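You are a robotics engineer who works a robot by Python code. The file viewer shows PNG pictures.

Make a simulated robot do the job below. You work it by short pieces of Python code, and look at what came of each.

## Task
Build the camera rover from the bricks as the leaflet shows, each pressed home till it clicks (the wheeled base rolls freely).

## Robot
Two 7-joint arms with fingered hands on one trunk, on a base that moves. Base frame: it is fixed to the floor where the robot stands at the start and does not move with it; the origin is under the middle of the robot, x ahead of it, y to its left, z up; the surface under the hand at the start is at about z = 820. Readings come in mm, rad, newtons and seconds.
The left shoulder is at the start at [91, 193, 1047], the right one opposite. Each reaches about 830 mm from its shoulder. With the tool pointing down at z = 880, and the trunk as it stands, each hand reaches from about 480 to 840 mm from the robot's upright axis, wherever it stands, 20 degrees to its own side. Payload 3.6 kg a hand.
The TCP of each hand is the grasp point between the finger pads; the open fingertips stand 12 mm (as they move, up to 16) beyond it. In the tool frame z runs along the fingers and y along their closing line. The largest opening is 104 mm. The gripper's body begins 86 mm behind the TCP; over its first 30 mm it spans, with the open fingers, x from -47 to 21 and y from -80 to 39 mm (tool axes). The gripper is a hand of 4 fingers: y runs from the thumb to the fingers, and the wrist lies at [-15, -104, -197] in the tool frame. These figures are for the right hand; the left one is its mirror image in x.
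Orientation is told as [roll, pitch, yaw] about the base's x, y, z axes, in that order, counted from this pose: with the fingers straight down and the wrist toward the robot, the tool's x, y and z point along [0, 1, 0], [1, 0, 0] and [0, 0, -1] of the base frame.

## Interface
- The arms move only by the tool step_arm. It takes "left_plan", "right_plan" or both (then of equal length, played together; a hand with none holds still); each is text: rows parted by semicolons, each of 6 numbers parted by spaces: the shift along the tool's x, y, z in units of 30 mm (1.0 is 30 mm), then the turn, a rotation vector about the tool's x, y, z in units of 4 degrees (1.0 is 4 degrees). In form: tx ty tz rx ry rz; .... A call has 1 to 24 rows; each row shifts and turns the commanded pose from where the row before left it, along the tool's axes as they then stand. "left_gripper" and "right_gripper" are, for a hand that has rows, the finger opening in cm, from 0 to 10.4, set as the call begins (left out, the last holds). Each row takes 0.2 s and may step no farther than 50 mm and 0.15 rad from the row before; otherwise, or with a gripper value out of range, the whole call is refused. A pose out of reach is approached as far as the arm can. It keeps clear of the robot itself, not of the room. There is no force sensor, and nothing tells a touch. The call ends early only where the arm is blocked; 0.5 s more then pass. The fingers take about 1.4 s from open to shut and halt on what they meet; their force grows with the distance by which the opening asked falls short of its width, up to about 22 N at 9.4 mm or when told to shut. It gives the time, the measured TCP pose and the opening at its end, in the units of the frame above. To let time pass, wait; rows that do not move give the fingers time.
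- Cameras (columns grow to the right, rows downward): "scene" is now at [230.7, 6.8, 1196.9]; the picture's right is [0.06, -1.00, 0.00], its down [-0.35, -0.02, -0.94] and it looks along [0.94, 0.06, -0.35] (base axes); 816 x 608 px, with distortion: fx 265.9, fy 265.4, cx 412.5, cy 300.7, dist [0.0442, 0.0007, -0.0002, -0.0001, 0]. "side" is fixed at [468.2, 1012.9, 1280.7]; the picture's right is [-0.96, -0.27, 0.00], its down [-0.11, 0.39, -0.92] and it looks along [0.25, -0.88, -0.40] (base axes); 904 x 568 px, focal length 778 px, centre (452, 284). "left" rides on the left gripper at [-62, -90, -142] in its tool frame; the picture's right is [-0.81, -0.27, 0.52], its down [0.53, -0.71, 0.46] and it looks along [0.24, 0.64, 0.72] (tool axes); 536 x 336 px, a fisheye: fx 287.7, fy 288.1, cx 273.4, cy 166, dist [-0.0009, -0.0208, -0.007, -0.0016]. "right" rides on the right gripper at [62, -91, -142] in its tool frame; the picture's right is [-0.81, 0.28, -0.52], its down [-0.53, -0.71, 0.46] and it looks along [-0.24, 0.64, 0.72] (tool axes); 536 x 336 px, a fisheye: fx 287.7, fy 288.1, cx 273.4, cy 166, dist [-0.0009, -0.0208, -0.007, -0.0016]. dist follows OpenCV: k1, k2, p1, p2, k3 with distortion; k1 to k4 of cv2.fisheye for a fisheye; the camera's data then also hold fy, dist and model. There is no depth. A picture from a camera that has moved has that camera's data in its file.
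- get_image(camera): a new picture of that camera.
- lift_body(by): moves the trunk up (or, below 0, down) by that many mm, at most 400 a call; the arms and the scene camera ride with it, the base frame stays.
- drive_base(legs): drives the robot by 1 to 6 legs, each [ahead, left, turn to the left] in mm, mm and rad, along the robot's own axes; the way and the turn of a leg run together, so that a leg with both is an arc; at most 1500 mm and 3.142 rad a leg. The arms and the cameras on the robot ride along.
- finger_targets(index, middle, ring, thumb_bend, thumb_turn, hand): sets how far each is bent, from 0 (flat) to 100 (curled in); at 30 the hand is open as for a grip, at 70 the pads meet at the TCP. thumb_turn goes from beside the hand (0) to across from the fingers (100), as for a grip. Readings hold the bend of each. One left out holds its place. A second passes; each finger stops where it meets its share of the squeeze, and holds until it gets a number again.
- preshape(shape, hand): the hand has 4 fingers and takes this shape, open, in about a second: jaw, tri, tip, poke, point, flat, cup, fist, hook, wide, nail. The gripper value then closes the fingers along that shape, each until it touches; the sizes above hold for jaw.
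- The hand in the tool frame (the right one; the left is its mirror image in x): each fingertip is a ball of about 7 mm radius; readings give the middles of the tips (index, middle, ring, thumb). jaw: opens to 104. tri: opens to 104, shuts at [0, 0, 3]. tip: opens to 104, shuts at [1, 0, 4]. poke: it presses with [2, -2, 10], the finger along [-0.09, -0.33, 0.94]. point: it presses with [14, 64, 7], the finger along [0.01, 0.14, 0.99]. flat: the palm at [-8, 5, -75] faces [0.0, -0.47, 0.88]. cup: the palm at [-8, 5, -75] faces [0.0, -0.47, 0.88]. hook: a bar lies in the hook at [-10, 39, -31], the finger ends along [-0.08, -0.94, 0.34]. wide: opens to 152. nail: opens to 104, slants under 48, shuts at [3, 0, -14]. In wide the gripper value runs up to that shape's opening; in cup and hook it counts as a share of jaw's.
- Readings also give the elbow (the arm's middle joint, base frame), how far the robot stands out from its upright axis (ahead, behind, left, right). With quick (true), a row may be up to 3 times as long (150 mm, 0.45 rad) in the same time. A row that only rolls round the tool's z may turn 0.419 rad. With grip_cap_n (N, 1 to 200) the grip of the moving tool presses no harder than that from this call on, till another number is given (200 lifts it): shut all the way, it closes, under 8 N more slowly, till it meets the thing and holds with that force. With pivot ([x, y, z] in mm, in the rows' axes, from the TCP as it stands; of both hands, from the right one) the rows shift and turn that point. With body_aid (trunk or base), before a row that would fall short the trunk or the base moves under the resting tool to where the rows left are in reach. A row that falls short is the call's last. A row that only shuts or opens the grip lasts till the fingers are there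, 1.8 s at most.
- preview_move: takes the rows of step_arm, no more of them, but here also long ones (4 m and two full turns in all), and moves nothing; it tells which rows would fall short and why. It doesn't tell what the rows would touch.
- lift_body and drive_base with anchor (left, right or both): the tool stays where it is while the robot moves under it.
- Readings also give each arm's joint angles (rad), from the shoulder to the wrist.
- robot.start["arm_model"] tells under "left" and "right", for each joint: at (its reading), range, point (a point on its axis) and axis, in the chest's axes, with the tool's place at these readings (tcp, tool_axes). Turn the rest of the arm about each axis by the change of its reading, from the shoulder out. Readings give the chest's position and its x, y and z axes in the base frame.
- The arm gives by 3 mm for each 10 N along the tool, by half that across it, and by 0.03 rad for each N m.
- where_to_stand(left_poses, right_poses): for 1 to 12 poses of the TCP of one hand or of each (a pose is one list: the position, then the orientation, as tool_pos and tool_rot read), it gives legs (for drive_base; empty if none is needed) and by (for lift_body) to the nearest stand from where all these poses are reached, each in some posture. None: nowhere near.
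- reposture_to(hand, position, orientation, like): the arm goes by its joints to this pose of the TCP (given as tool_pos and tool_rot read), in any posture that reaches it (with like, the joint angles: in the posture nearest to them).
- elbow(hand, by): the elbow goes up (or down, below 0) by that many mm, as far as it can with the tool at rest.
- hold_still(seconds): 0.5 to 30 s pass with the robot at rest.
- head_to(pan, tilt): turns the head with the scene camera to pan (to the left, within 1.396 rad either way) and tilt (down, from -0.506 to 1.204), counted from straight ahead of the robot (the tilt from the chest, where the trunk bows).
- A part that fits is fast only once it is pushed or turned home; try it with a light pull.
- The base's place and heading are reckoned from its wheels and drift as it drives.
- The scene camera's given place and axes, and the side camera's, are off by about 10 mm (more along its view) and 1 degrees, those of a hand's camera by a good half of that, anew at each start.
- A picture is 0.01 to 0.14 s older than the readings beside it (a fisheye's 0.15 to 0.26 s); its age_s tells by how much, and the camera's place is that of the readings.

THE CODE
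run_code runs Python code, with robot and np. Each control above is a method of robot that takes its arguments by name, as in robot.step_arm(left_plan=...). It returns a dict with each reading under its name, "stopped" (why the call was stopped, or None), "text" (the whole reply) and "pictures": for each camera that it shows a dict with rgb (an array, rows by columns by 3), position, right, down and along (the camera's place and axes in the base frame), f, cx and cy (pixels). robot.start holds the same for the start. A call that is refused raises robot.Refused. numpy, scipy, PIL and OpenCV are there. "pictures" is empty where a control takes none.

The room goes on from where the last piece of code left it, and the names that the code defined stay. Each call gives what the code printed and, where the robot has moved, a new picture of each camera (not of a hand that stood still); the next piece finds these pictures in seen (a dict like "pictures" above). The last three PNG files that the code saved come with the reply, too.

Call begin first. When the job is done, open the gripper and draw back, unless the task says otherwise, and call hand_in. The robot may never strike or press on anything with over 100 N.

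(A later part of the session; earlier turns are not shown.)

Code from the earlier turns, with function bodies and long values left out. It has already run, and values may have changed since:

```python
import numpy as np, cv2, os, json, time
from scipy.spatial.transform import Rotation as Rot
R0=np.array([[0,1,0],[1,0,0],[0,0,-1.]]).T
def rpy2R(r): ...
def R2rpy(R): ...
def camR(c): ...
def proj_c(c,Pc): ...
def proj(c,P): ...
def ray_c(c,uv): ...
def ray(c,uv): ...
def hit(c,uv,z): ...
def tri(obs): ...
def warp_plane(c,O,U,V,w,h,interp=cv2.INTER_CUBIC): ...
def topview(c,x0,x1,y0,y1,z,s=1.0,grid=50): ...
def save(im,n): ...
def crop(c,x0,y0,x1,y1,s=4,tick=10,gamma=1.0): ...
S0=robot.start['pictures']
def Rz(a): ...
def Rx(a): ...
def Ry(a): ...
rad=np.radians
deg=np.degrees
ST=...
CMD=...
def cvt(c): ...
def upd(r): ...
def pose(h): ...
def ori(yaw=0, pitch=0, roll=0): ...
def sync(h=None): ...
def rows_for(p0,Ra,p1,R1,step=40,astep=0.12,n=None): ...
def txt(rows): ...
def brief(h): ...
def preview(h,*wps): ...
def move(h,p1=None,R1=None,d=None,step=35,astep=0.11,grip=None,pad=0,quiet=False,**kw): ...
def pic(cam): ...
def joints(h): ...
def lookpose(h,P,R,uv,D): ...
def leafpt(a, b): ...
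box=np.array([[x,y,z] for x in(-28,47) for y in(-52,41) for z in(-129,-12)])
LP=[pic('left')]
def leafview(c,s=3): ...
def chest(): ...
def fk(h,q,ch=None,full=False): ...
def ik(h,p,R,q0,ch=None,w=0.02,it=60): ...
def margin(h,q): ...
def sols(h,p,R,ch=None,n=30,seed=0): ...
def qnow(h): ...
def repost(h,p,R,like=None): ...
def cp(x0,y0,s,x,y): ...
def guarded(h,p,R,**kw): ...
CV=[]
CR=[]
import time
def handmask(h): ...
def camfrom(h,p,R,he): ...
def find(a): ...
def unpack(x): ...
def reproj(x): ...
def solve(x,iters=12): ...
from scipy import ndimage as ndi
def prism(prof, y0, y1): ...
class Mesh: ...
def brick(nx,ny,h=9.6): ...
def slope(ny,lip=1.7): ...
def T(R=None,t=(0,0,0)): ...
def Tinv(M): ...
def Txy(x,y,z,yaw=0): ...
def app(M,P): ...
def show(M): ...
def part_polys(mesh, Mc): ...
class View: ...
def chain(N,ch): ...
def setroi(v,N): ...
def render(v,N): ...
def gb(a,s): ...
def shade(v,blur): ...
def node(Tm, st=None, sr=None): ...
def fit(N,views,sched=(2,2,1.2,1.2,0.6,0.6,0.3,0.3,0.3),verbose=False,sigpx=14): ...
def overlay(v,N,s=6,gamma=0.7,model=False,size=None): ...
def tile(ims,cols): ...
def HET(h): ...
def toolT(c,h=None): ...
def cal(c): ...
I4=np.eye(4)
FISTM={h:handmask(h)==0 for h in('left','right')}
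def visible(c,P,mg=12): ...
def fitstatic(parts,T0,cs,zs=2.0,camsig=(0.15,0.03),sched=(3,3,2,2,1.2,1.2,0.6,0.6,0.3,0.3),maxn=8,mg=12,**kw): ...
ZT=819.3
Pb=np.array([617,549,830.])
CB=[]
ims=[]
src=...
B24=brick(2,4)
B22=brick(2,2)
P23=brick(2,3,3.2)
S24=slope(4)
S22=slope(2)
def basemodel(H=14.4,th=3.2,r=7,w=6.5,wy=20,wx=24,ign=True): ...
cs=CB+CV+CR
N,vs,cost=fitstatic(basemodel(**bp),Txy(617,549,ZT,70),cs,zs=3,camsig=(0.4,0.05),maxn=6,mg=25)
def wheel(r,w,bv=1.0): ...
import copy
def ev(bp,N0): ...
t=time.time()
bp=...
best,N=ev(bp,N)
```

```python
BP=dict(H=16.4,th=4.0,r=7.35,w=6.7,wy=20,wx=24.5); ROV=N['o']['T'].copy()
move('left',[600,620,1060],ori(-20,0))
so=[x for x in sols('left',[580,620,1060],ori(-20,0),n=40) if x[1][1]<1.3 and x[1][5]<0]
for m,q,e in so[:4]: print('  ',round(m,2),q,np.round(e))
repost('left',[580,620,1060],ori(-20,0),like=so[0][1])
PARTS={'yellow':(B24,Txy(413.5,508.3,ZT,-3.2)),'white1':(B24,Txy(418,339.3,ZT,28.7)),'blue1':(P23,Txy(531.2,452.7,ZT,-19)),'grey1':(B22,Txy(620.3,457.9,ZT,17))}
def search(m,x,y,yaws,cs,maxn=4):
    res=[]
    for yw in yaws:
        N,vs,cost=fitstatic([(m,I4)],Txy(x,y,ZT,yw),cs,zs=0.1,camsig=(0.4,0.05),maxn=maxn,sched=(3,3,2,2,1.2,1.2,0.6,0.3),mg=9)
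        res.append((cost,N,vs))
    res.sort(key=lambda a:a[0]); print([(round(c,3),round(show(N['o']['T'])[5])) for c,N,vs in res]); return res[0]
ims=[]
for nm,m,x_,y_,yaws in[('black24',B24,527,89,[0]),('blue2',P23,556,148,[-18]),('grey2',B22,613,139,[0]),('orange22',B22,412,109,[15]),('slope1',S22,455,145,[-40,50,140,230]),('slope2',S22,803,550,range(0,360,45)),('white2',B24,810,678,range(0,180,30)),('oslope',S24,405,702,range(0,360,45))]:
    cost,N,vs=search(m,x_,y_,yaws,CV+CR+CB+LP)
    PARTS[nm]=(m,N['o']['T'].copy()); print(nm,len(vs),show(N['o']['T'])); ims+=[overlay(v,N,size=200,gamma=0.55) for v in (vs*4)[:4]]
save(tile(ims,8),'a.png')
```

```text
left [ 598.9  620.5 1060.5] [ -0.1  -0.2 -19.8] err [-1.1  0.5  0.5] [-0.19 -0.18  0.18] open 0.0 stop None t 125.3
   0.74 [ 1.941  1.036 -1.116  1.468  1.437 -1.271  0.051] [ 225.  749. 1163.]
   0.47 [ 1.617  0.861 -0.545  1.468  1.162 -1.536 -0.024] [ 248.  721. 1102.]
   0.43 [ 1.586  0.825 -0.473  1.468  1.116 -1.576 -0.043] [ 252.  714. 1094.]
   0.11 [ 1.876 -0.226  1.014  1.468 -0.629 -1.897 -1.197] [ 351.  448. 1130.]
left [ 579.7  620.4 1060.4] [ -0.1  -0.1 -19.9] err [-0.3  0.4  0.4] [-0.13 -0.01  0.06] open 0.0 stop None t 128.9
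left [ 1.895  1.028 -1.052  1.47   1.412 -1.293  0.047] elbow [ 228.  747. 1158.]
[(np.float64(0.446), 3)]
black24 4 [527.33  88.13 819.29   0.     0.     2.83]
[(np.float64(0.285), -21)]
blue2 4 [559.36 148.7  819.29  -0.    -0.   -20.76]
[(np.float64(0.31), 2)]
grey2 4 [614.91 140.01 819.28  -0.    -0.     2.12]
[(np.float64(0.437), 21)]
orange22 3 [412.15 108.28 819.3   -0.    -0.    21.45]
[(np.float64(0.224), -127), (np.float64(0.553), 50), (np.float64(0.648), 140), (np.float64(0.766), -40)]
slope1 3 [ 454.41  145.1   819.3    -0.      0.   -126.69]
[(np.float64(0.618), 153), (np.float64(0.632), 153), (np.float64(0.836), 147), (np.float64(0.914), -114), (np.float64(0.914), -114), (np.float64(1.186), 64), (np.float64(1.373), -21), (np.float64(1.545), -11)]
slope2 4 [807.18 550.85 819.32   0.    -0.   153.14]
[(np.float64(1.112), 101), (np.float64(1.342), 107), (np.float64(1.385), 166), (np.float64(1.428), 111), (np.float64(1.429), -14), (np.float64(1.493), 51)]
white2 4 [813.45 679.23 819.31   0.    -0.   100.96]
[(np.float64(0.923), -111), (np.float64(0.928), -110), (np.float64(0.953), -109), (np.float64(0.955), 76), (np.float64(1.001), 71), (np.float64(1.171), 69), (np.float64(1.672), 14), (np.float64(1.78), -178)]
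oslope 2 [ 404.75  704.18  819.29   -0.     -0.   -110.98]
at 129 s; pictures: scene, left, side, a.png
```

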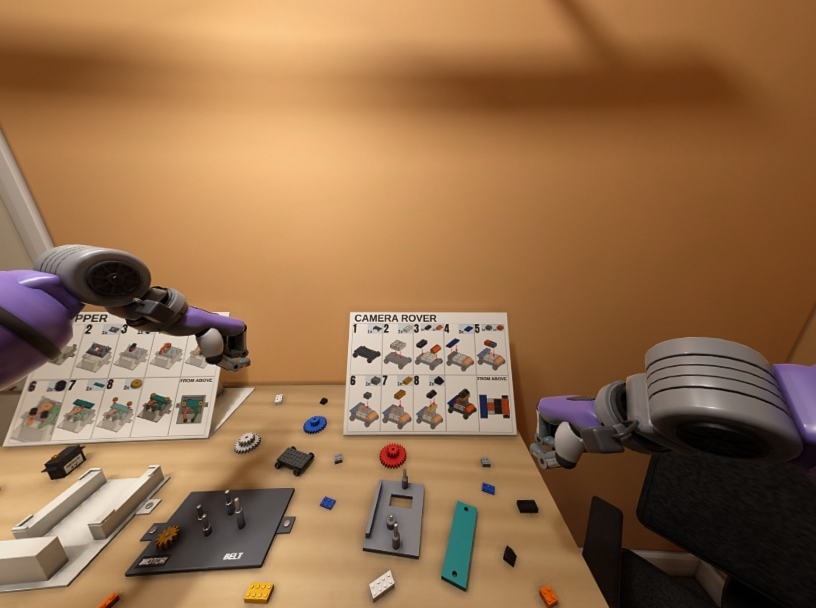

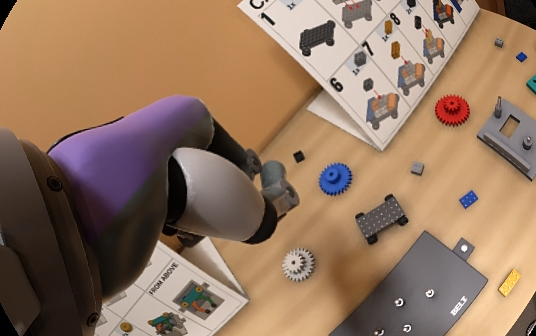

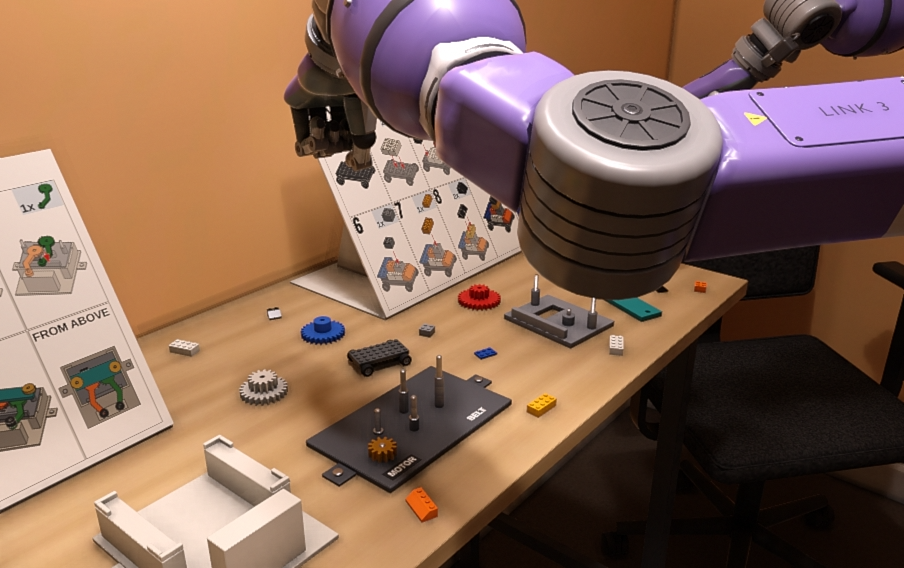

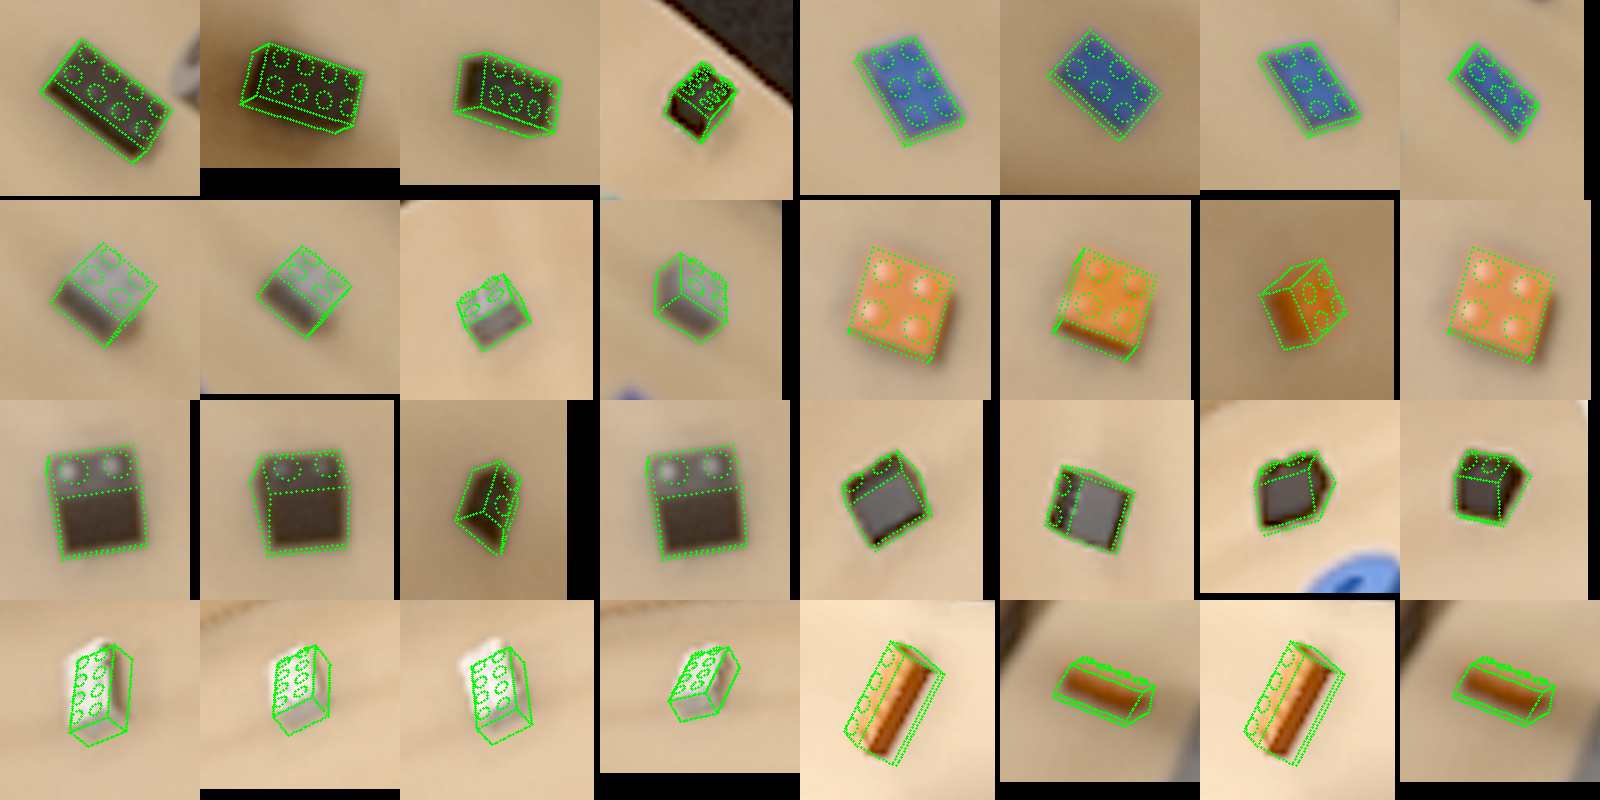

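```python
lib5=r'''
def fingerballs(tips,h,shape='tip'):
    sx=1 if h=='left' else -1; out=[]
    def seg(pts,rs,n=6):
        for (a,ra),(b,rb) in zip(zip(pts,rs),list(zip(pts,rs))[1:]):
            for t in np.linspace(0,1,n): out.append(np.r_[a+(b-a)*t,ra+(rb-ra)*t])
    ti,tt=tips[0],tips[3]
    if shape=='nail':
        seg([ti,ti+[0,16,-6],ti+[0,26,-26],np.array([-5*sx,52,-80.])],[7.8,9,9,12])
        seg([tt,tt+[0,-19,-1],np.array([0,tt[1]-24,-45.]),np.array([0,-45,-75.])],[7.8,9.5,11,19])
    else:
        seg([ti,ti+[0,7,-17],ti+[0,20,-37],np.array([-5*sx,50,-80.])],[7.6,8.5,9,12])
        seg([tt,tt+[0,-7,-19],np.array([0,tt[1]*0.6-27,-45.]),np.array([0,-45,-75.])],[7.6,9.5,11,19])
    return np.array(out)
def ptool(h): p,R=CMD[h]; return T(R,p)
def mtool(h): p,R=pose(h); return T(R,p)
def snap(*hs):
    cs=[pic(h) for h in hs]
    for c in cs: c['shape']={k:ST[k+'_shape'] for k in('left','right')}
    return cs
def fing(c,h,key): 
    sh=c['shape'][h]
    return [] if sh=='fist' else [([key],fingerballs(c['tips'][h],h,sh))]
def extra(c): return FISTM[c['name']] if c['shape'][c['name']]=='fist' else None
def toolnodes(c,N,suf=''):
    for h in('left','right'): N[h+suf]=node(toolT(c,h),0.65,0.07)
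def fitpart(m,T0,cs,sxy=8,syaw=15,sched=(3,3,2,2,1.2,1.2,0.6,0.6,0.3,0.3),zs=0.05):
    parts=m if isinstance(m,list) else [(m,I4)]
    N={'o':node(T0,[sxy,sxy,zs],[0.01,0.01,syaw])}; toolnodes(cs[0],N); vs=[]
    for c in cs:
        vs.append(View(c,[c['name'],HET(c['name'])],[(['o'],parts)],fing(c,'left','left')+fing(c,'right','right'),extra=extra(c),pad=12))
    cost=fit(N,vs,sched); return N,[v for v in vs if v.roi],cost
def go(h,p,R,**kw):
    t=preview(h,(p,R))
    if not t.startswith('every row'): raise RuntimeError(t.split('\n')[0])
    return move(h,p,R,**kw)
'''
open('lib5.py','w').write(lib5); exec(lib5)
m,Tp=PARTS['white1']
go('left',[470,470,960],ori(0))
r=upd(robot.preshape(shape='tip',hand='left'))
go('left',[Tp[0,3],Tp[1,3],920],ori(28.7),grip=28); joints('left')
R=ori(55,-20); p=lookpose('right',[418,339,825],R,(150,190),300); print(p)
print(preview('right',(p,R)))
cs=snap('left')
N,vs,cost=fitpart(m,Tp,cs); print(show(N['o']['T']),cost)
save(overlay(vs[0],N,size=400,model=True),'a.png')
```

```text
left [472.  470.9 960. ] [-0.1  0.1  0. ] err [2.  0.9 0. ] [-0.11  0.06  0.  ] open 0.0 stop None t 130.8
left [419.3 341.3 920.4] [ 0.   0.2 28.9] err [1.3 2.  0.4] [-0.08  0.15  0.23] open 28.4 stop None t 133.6
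left [ 1.791  0.415 -1.503  2.138  0.782 -2.018  2.053] elbow [ 332.  592. 1098.]
[443.653 229.051 936.35 ]
every row is in reach
right fingertips at the last pose, as now bent (base frame): [[475.0, 25.0, 989.0], [481.0, 12.0, 989.0], [485.0, -4.0, 992.0], [497.0, 56.0, 960.0]]
[417.17 339.4  819.3   -0.    -0.    27.5 ] 1.3239163160324097
at 134 s; pictures: scene, left, side, a.png
```

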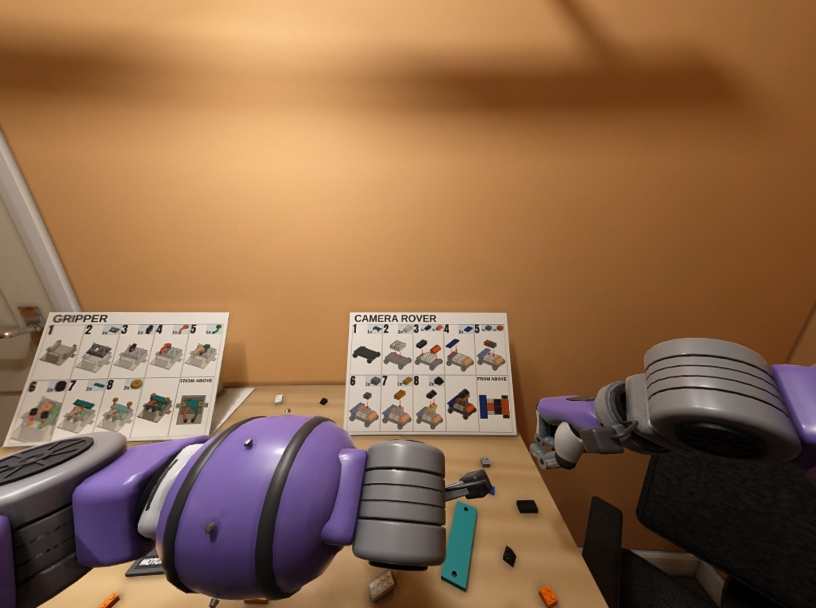

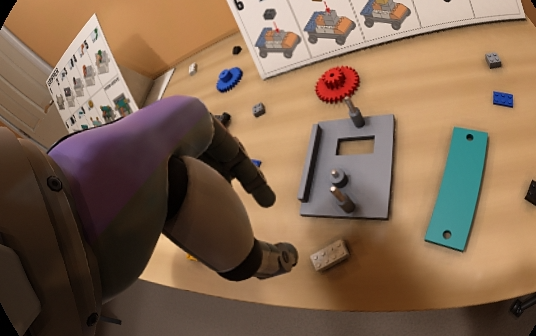

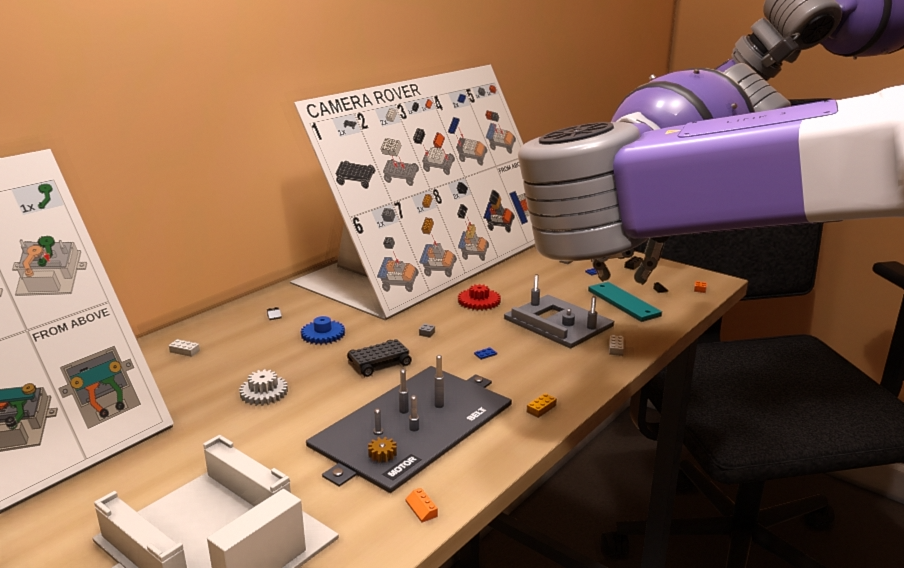

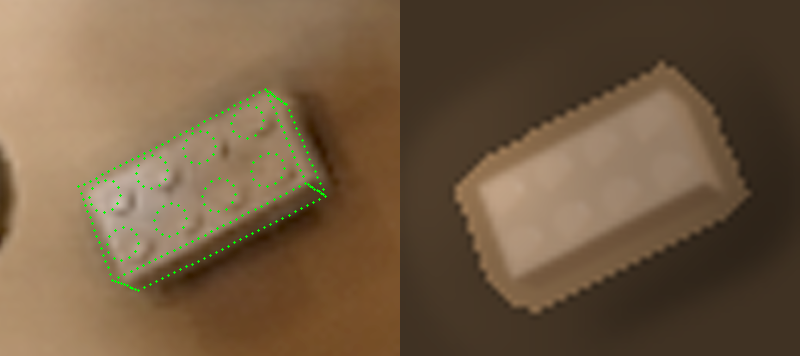

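```python
lib6=r'''
def shade(v,blur):
    h,w,n=v.cov.shape; Bi=gb(v.cov,np.hypot(v.psf,blur)).reshape(h,w,n); B=Bi.reshape(h*w,n); I=gb(v.I,blur)
    near=ndi.binary_dilation(v.ob>=0,iterations=int(3+blur+v.psf)); bad=ndi.binary_dilation(v.fm,iterations=int(1+blur))|v.ign
    if v.extra is not None: x0,y0,x1,y1=v.roi; bad|=v.extra[y0:y1,x0:x1]
    w0=(near&~bad).astype(np.float32); W=w0.copy()
    b0=Bi[...,0]; s=np.hypot(1.6,1.2*blur)
    wb=(np.clip((b0-0.85)/0.12,0,1)*(~bad)).astype(np.float32)
    BG=(gb(wb[...,None]*I,s)+1e-3*gb(wb[...,None]*I,3*s)+1e-7*128)/(gb(wb,s)+1e-3*gb(wb,3*s)+1e-7)[...,None]
    Y0=I-b0[...,None]*BG; Bf=B[:,1:]; G=np.ones((h,w,1),np.float32); fg=1-b0
    for k in range(3):
        ww=W.reshape(-1,1); BG_=Bf*G.reshape(-1,1); mean=(I*(W*fg)[...,None]).sum((0,1))/((W*fg).sum()+1e-6)
        col=np.linalg.solve((BG_*ww).T@BG_+0.01*np.eye(n-1),(BG_*ww).T@Y0.reshape(-1,3)+0.01*mean); col=np.clip(col,2,290)
        Mf=(Bf@col).reshape(h,w,3).astype(np.float32); s=3.5+blur
        G=np.clip((gb(W*(Y0*Mf).sum(-1),s)+30)/(gb(W*(Mf*Mf).sum(-1),s)+30),0.3,2.5)[...,None].astype(np.float32)
        M=Mf*G+b0[...,None]*BG; r=I-M; e=np.sqrt((r*r).mean(-1))
        gx=np.gradient(Mf,axis=1)*G+np.gradient(b0,axis=1)[...,None]*BG; gy=np.gradient(Mf,axis=0)*G+np.gradient(b0,axis=0)[...,None]*BG
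        gm=np.sqrt((gx**2+gy**2).mean(-1)); sc=6+0.6*gb(gm.astype(np.float32),1.0); W=w0/(1+(gb(e.astype(np.float32),0.7)/sc)**2)
    v.M,v.G,v.r,v.W,v.w0,v.gx,v.gy=M,np.ones_like(M),r,W,w0,gx,gy; v.sc=sc
    v.cost=float((w0*np.log1p((e/6)**2)).sum()/max(w0.sum(),1))
def multistart(make,offs,sched=(1.2,0.8,0.6,0.4,0.3)):
    res=[]
    for o in offs:
        N,vs=make(o); c=fit(N,vs,sched); res.append((c,N,[v for v in vs if v.roi]))
    res.sort(key=lambda a:a[0]); return res
'''
open('lib6.py','w').write(lib6); exec(lib6)
src=open('lib4.py').read()
i=src.index('def fit(');j=src.index('def overlay')
fsrc=src[i:j].replace("gy=np.gradient(v.M,axis=0)*v.G; gx=np.gradient(v.M,axis=1)*v.G","gy=v.gy; gx=v.gx"); exec(fsrc)
open('lib6.py','a').write(fsrc)
ims=[]
for sched in[(3,3,2,2,1.2,1.2,0.6,0.6,0.3,0.3),(1.2,1.2,1.2,0.6,0.6,0.6,0.3,0.3,0.3),(0.6,)*4+(0.3,)*8]:
    N,vs,cost=fitpart(m,Tp,cs,sched=sched); print(show(N['o']['T']),cost); ims.append(overlay(vs[0],N,size=400,model=True))
save(tile(ims,2),'a.png')
for nm in['yellow','white1','blue1','grey1']:
    N,vs,cost=fitstatic([(PARTS[nm][0],I4)],PARTS[nm][1],CV+CR,maxn=6,sched=(1.2,1.2,0.6,0.6,0.3,0.3))
    print(nm,len(vs),show(N['o']['T']),round(cost,3))
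```

```text
[417.24 338.37 819.3   -0.    -0.    29.26] 0.7153668999671936
[417.69 338.88 819.3    0.    -0.    28.09] 0.9467546939849854
[417.11 338.19 819.3   -0.    -0.    29.18] 0.6974783539772034
yellow 6 [413.51 508.34 819.05  -0.    -0.    -3.18] 0.965
white1 6 [417.99 339.36 819.19  -0.    -0.    28.75] 0.565
blue1 6 [531.21 452.65 819.22  -0.     0.   -19.06] 0.976
grey1 6 [620.38 457.86 819.44   0.    -0.    17.12] 0.612
at 134 s; pictures: a.png
```

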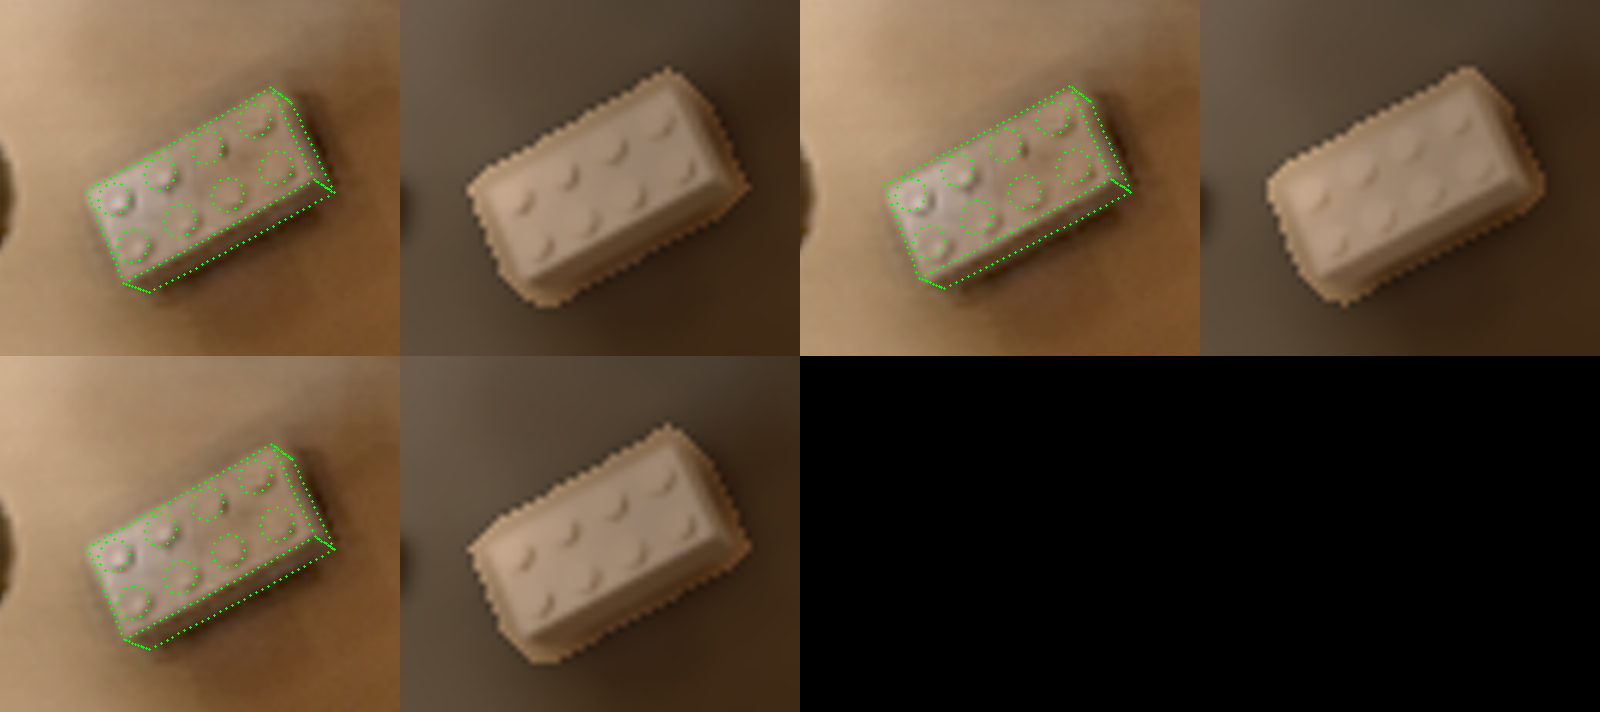

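```python
lib7=r'''
def fit(N,views,sched=(2,2,1.2,1.2,0.6,0.6),verbose=False,sigpx=14,fine=14,tol=0.02):
    names=[k for k in N if N[k]['free']]; ix={k:6*i for i,k in enumerate(names)}; n=6*len(names)
    for v in views: setroi(v,N)
    views=[v for v in views if v.roi]; sched=[s for s in sched if s>0.31]; prev=None
    for it,blur in enumerate(sched+[0.3]*fine):
        H=np.zeros((n,n)); g=np.zeros(n)
        for v in views:
            render(v,N); shade(v,blur); C=chain(N,v.cam); act=v.W>0.01
            if act.sum()<20: continue
            Jall=np.zeros((act.sum(),3,n))
            for oi,(ch,parts) in enumerate(v.objs):
                m=(v.own==oi)&(v.zo<5e3)&act
                if m.sum()<10: continue
                Pc=v.rays[m].astype(float)*v.zo[m][:,None]; u0=proj_c(v.c,Pc)
                Jp=np.stack([(proj_c(v.c,Pc+0.01*C[k,:3])-u0)/0.01 for k in range(3)],2)
                A=-(v.gx[m][:,:,None]*Jp[:,None,0,:]+v.gy[m][:,:,None]*Jp[:,None,1,:]); Pw=app(C,Pc); mi=np.flatnonzero(m[act])
                for sgn,cc,other in((1,ch,v.cam),(-1,v.cam,ch)):
                    for i,k in enumerate(cc):
                        if not isinstance(k,str) or k not in ix or any(isinstance(o,str) and o==k for o in other): continue
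                        Pp=chain(N,cc[:i])[:3,:3]; o=chain(N,cc[:i+1])[:3,3]
                        Jall[mi,:,ix[k]:ix[k]+6]+=sgn*np.concatenate([A@Pp,np.cross((Pw-o)[:,None,:],A)@Pp],2)
            ww=(v.W/(v.sc/6))[act]*v.wt/sigpx**2/3; B=v.Bf[act]; BW=(B*ww[:,None]).T; Pi=np.linalg.solve(BW@B+np.eye(B.shape[1])*0.02/sigpx**2,BW)
            J2=Jall.reshape(len(B),-1); J=(J2-B@(Pi@J2)).reshape(-1,n); w3=np.repeat(ww,3)
            H+=(J*w3[:,None]).T@J; g+=(J*w3[:,None]).T@v.r[act].ravel()
        for k in names:
            d=N[k]; e=np.r_[d['T0'][:3,3]-d['T'][:3,3],Rot.from_matrix(d['T0'][:3,:3]@d['T'][:3,:3].T).as_rotvec()]; i=ix[k]
            H[i:i+6,i:i+6]+=np.diag(1/d['sig']**2); g[i:i+6]+=e/d['sig']**2
        dx=np.linalg.solve(H,g); raw=dx.copy()
        if prev is not None:
            cs_=dx@H@prev/np.sqrt((dx@H@dx)*(prev@H@prev)+1e-12)
            dx=dx*(1.8 if cs_>0.7 else (0.6 if cs_<-0.3 else 1))
        prev=raw
        for k in names:
            d=dx[ix[k]:ix[k]+6]; N[k]['T']=T(Rot.from_rotvec(d[3:]).as_matrix()@N[k]['T'][:3,:3],N[k]['T'][:3,3]+d[:3])
        mv=np.abs(raw.reshape(-1,6)*[1,1,1,12,12,12]).max()
        if verbose: print(blur,[round(v.cost,3) for v in views],round(mv,3))
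        if it>len(sched) and mv<tol: break
    cov=np.linalg.inv(H); N['_cov']={'T':np.eye(4),'free':False,'cov':cov,'ix':ix}
    for k in names:
        s=np.sqrt(np.diag(cov)[ix[k]:ix[k]+6]); N[k]['sd']=np.r_[s[:3],deg(s[3:])]
    for v in views: render(v,N); shade(v,0.3)
    return np.mean([v.cost for v in views])
'''
s6=open('lib6.py').read(); s6=s6[:s6.index('def fit(')].replace("v.sc=sc\n","v.sc=sc; v.Bf=Bi[...,1:]*G\n"); open('lib6.py','w').write(s6); exec(s6)
open('lib7.py','w').write(lib7); exec(lib7)
t=time.time()
for sched in[(3,3,2,2,1.2,1.2,0.6,0.6,0.3,0.3),(1.2,1.2,0.6,0.6),(0.6,)]:
    N,vs,cost=fitpart(m,Tp,cs,sched=sched); print(show(N['o']['T']),cost,time.time()-t)
go('left',[418,339.3,880],ori(28.7)); go('left',[418,339.3,850],ori(28.7),step=15); joints('left')
cs=snap('left'); N,vs,cost=fitpart(m,Tp,cs); print(show(N['o']['T']),cost, show(Tinv(N['left']['T'])@N['o']['T']))
save(overlay(vs[0],N,size=400,model=True),'a.png')
```

```text
[417.1  338.18 819.3   -0.    -0.    29.18] 0.6950085759162903 0.4370906352996826
[417.09 338.2  819.3   -0.    -0.    29.18] 0.6958470940589905 0.8698670864105225
[417.09 338.18 819.3   -0.    -0.    29.19] 0.6908165812492371 1.2332100868225098
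left [418.9 339.2 880.2] [ 0.1  0.3 28.8] err [ 0.9 -0.1  0.2] [-0.06  0.36  0.12] open 28.8 stop None t 134.6
left [420.2 340.6 848.8] [ 0.1  0.3 28.8] err [ 2.2  1.3 -1.2] [-0.06  0.36  0.12] open 28.8 stop None t 135.3
left [ 1.855  0.394 -1.792  2.065  0.749 -1.794  2.206] elbow [ 336.  586. 1102.]
[417.88 337.37 819.3   -0.    -0.    29.01] 0.46715331077575684 [ -1.81  -3.38  29.71 179.88   0.34  89.81]
at 135 s; pictures: scene, left, side, a.png
```

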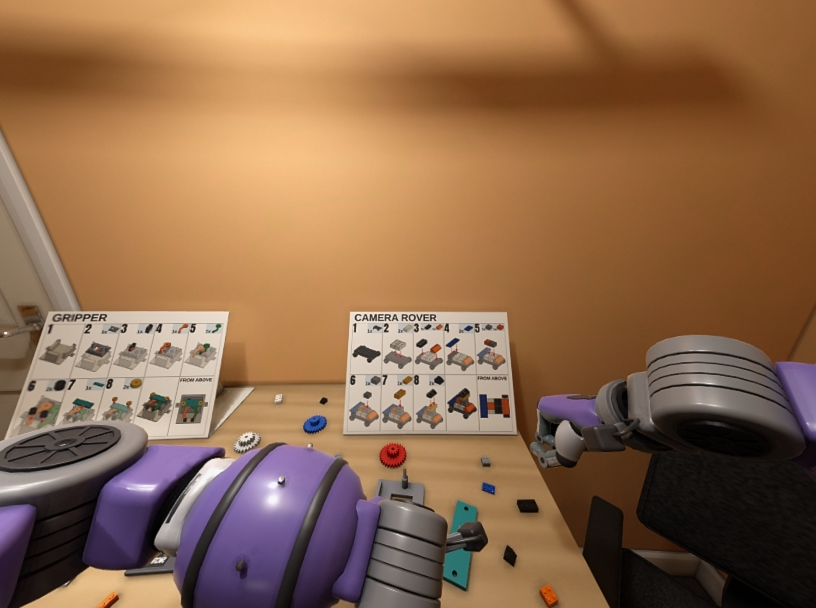

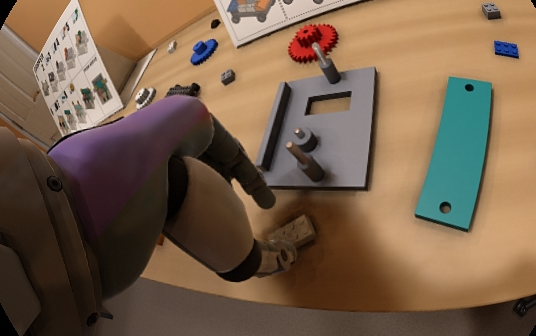

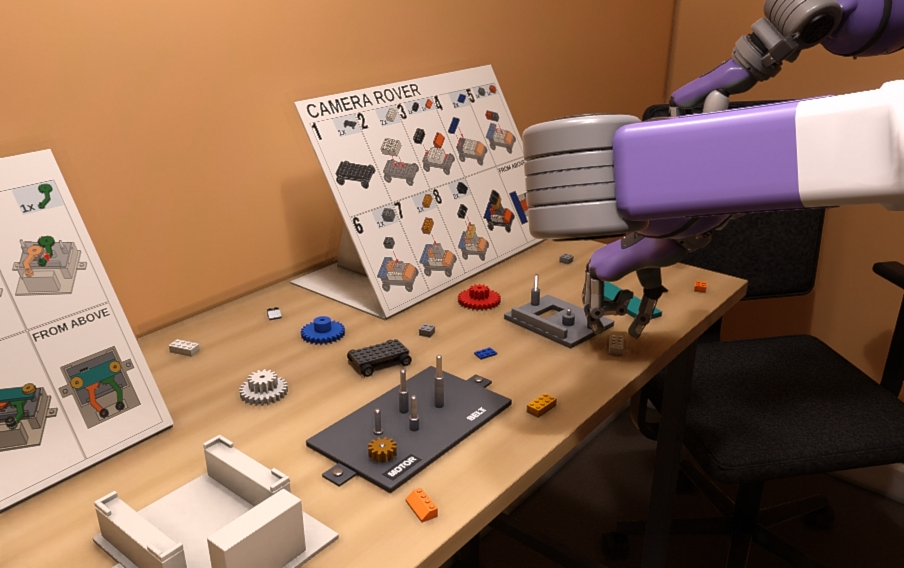

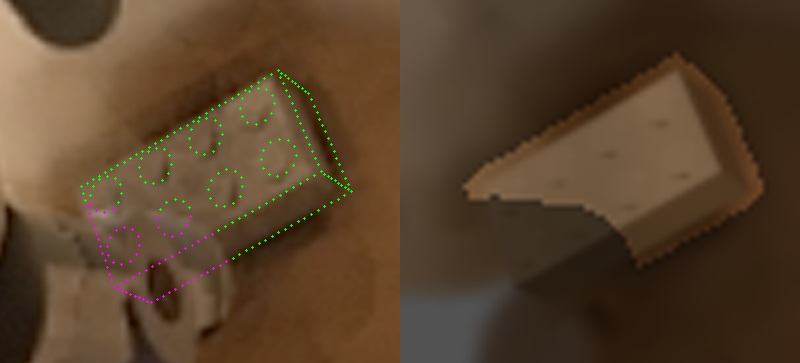

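```python
move('left',[416.3,337.8,831.5],step=8)
c0=snap('left')
r=move('left',grip=0,pad=1,grip_cap_n=12); print(r['left_fingertips'],r['left_bend'])
c1=snap('left'); s1=pic('side')
r=move('left',d=[0,0,25],step=8); print(r['left_fingertips'])
c2=snap('left'); s2=pic('side')
save(tile([crop(c[0],225,165,335,275,4,0,0.6) for c in(c0,c1,c2)]+[crop(c,580,285,660,365,5.5,0,0.6) for c in(s1,s2)],3),'a.png')
```

```text
left [418.  337.1 831.7] [-0.1  0.1 28.7] err [ 1.7 -0.7  0.2] [-0.08  0.02  0.01] open 29.2 stop None t 136.3
left [419.5 339.2 833.4] [-0.3 -0.4 28.9] err [3.2 1.4 1.9] [-0.11 -0.52  0.23] open 15.8 stop None t 137.2
[[0.0, 17.4, 5.2], [8.8, -3.7, -46.6], [25.1, -7.0, -55.1], [0.4, -15.4, 3.2]] [60.0, 93.0, 95.0, 64.0, 100.0]
left [416.8 338.7 856.5] [-0.1  0.  28.8] err [0.5 0.9 0. ] [-0.1  -0.06  0.12] open 10.4 stop None t 138.7
[[-1.0, 13.4, 4.7], [7.8, -3.0, -55.6], [25.5, -6.1, -63.3], [0.4, -11.6, 3.3]]
at 139 s; pictures: scene, left, side, a.png
```

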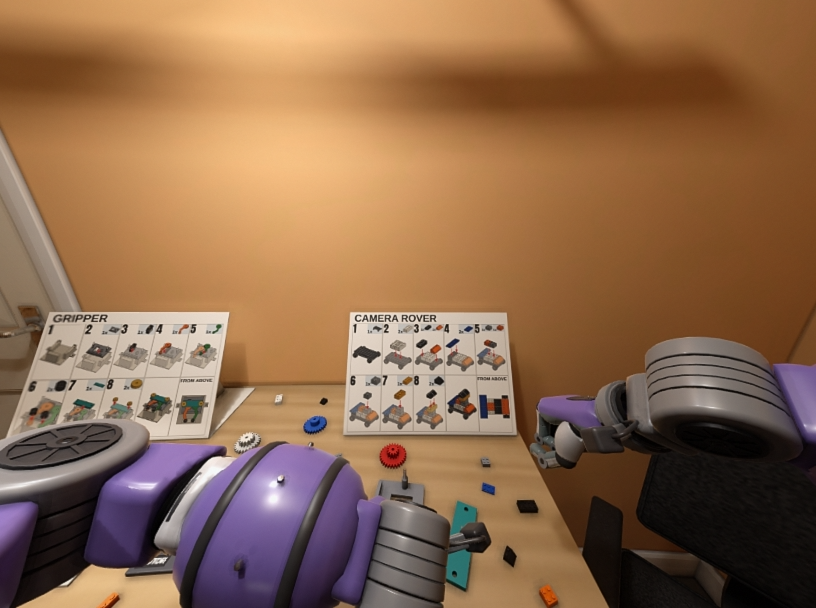

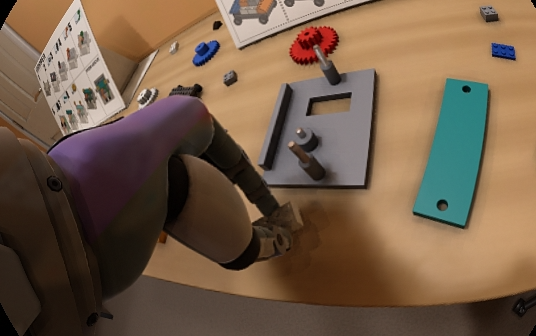

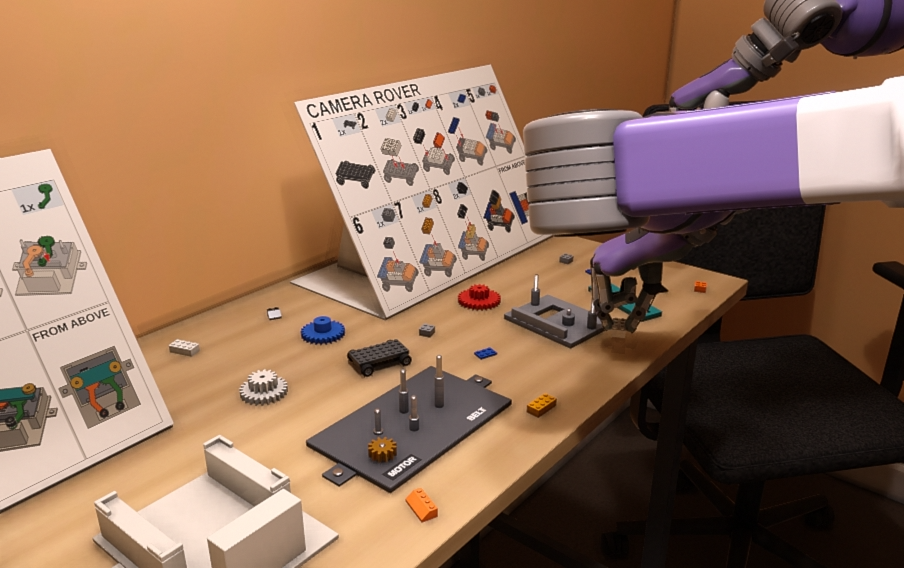

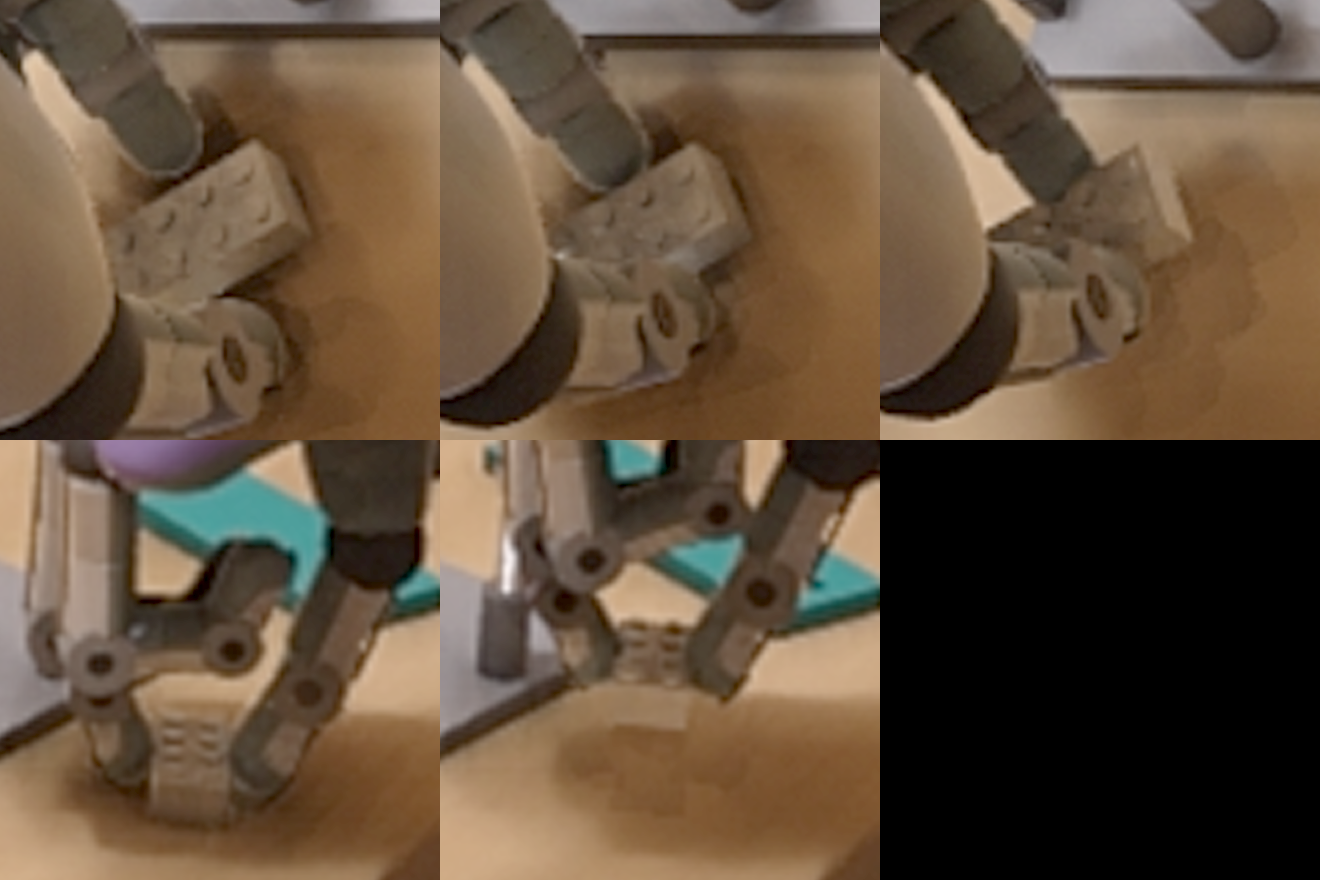

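```python
move('left',d=[0,0,50],step=15)
go('left',[460,430,900],ori(-20),step=20,astep=0.08)
go('left',[460,430,860],ori(-20),step=15)
R=ori(40,-20); p=lookpose('right',[460,430,850],R,(150,190),260); print(p)
go('right',p+[0,-30,50],R); go('right',p,R)
def fitheld(m,G0,cs,h,sched=(2,2,1.2,1.2,0.6,0.6),st=3,sr=15):
    N={'g':node(G0,st,sr)}; toolnodes(cs[0],N); vs=[]
    for c in cs: vs.append(View(c,[c['name'],HET(c['name'])],[([h,'g'],[(m,I4)])],fing(c,'left','left')+fing(c,'right','right'),extra=extra(c),pad=14))
    cost=fit(N,vs,sched); return N,[v for v in vs if v.roi],cost
FL=T(R0.T@I4[:3,:3])  # part aligned with tool at yaw 0: part X along tool y
def gshow(G): 
    M=T(R0)@G; return np.r_[M[:3,3],deg(Rot.from_matrix(M[:3,:3]).as_euler('xyz'))].round(2)
def mkG(fwd,lat,down,yaw=0,rx=0,ry=0): return T(R0.T)@T(Rx(rad(rx))@Ry(rad(ry))@Rz(rad(yaw)),(fwd,lat,-down))
cs=snap('left','right'); ims=[]
res=[]
for rx in(0,-15,-30,15):
    N,vs,cost=fitheld(B24,mkG(0,-7*np.sin(rad(-rx)),11,0,rx),cs,'left'); print(gshow(N['g']['T']),cost); res.append((cost,N,vs))
cost,N,vs=min(res,key=lambda a:a[0])
save(tile([overlay(v,N,size=400,model=True) for v in vs],2),'a.png')
```

```text
left [415.3 339.  905.6] [-0.2  0.  28.8] err [-1.   1.2 -0.9] [-0.2  -0.11  0.12] open 10.4 stop None t 139.9
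left [462.5 429.  900. ] [ -0.1  -0.1 -20.1] err [ 2.5 -1.   0. ] [-0.13 -0.01 -0.05] open 10.0 stop None t 142.5
left [461.5 430.1 860.7] [ -0.1  -0.1 -20. ] err [1.5 0.1 0.7] [-0.09 -0.09  0.  ] open 10.0 stop None t 143.4
[475.821 337.362 932.862]
right [477.7 307.1 983.4] [  0.1 -19.9  39.8] err [ 1.9 -0.3  0.5] [ 0.01  0.16 -0.2 ] open 0.1 stop None t 145.1
right [478.2 337.9 933.4] [  0.  -19.8  39.7] err [2.4 0.6 0.5] [-0.11  0.13 -0.29] open 0.1 stop None t 145.9
[  1.75  -0.25 -13.57  -3.1    0.18  -1.34] 0.4190124347805977
[  1.68  -0.27 -13.48  -3.12   0.22  -1.29] 0.41711507737636566
[  0.88  -1.67  -8.83 -23.96 -11.05  -3.74] 0.6643527150154114
[  1.8   -0.21 -13.66  -3.03   0.2   -1.28] 0.4193221256136894
at 146 s; pictures: scene, right, left, side, a.png
```

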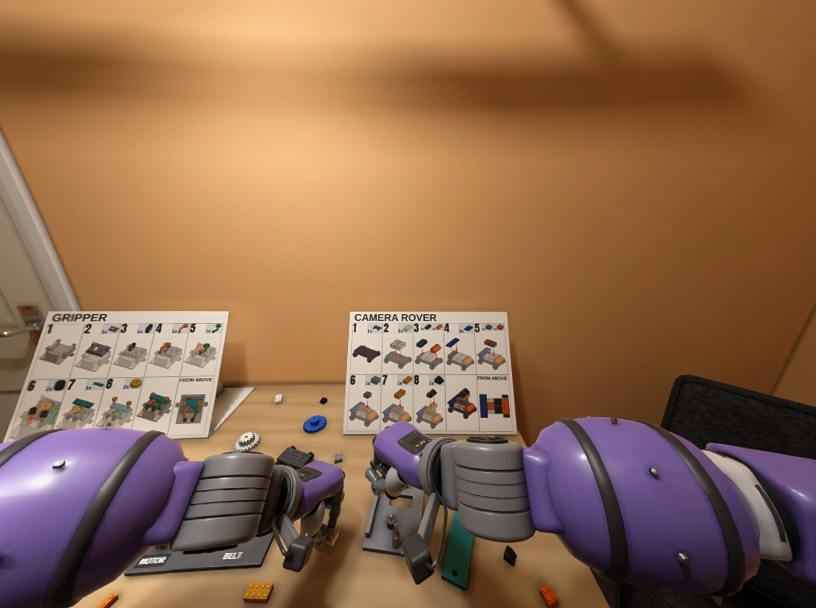

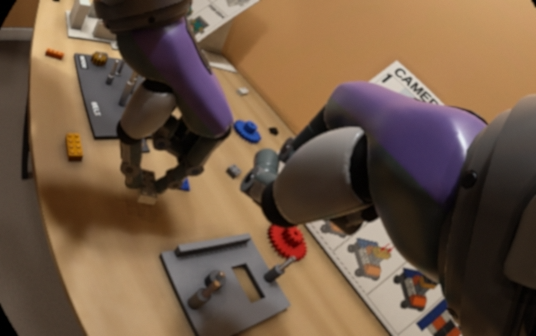

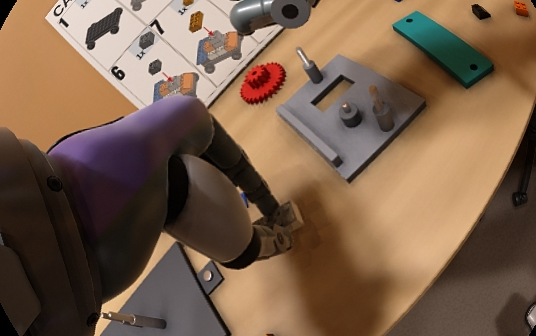

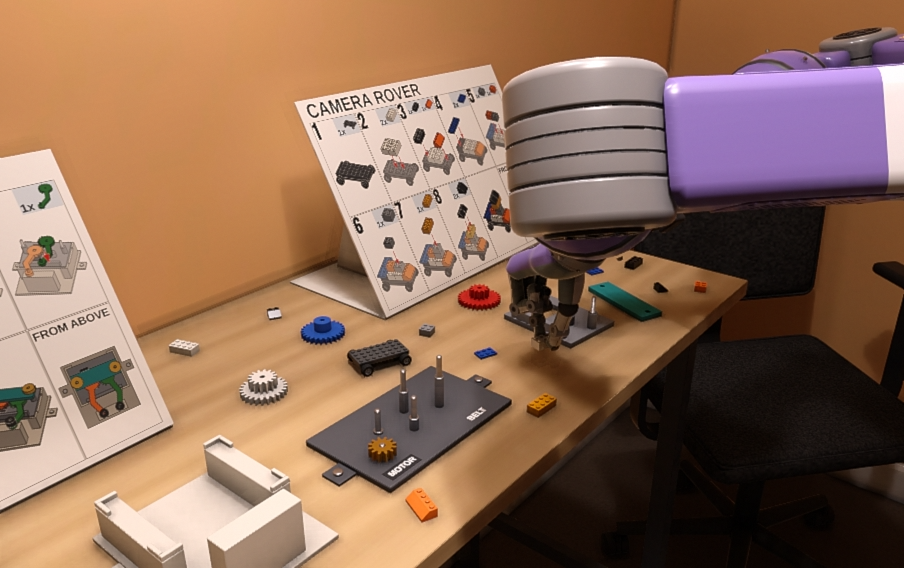

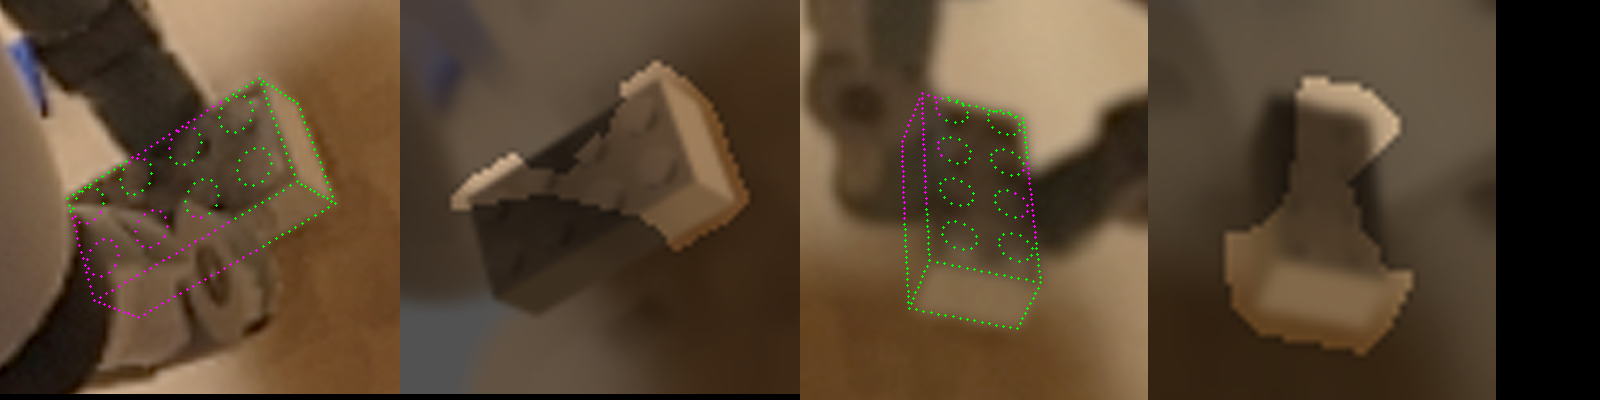

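```python
G=N['g']['T']
R=ori(60,-20); p=lookpose('right',[450,435,825],R,(150,190),330); print(p)
go('right',p,R)
go('left',[450,440,860],ori(-95),astep=0.08); joints('left')
move('left',[450,440,835],step=8,pad=1)
cs=snap('left','right'); N,vs,cost=fitheld(B24,G,cs,'left'); print(gshow(N['g']['T']),cost,show(N['left']['T']@N['g']['T']))
ims=[overlay(v,N,size=400) for v in vs]
move('left',[450,440,832.3],step=1,pad=1)
cs=snap('left','right'); N,vs,cost=fitheld(B24,G,cs,'left'); print(gshow(N['g']['T']),cost,show(N['left']['T']@N['g']['T']))
ims+=[overlay(v,N,size=400) for v in vs]; Tb=N['left']['T']@N['g']['T']
save(tile(ims,4),'a.png')
```

```text
[476.579 308.464 957.716]
right [478.5 307.9 958.5] [ -0.1 -20.   60.2] err [ 2.  -0.6  0.8] [-0.06 -0.09  0.18] open 0.1 stop None t 147.2
left [448.8 438.7 860.2] [  0.   -0.2 -94.8] err [-1.2 -1.3  0.2] [-0.17  0.01  0.18] open 10.0 stop None t 151.0
left [ 2.025  0.881 -1.888  1.665  2.154 -0.88  -1.185] elbow [ 265.  716. 1154.]
left [448.4 439.5 833.7] [ -0.1  -0.1 -94.7] err [-1.6 -0.5 -1.3] [-0.1   0.12  0.29] open 10.0 stop None t 152.2
[  0.27  -0.59 -11.99  -0.43   2.05   0.44] 0.6791416704654694 [448.46 439.51 822.19  -0.54   1.93 -94.28]
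left [448.8 440.  832.3] [  0.   -0.2 -94.7] err [-1.2 -0.   0. ] [-0.17  0.01  0.29] open 10.0 stop None t 153.1
[  0.7   -0.16 -12.43  -0.6    1.86  -1.47] 0.6237825900316238 [449.61 439.37 820.32  -0.59   1.69 -96.18]
at 153 s; pictures: scene, right, left, side, a.png
```

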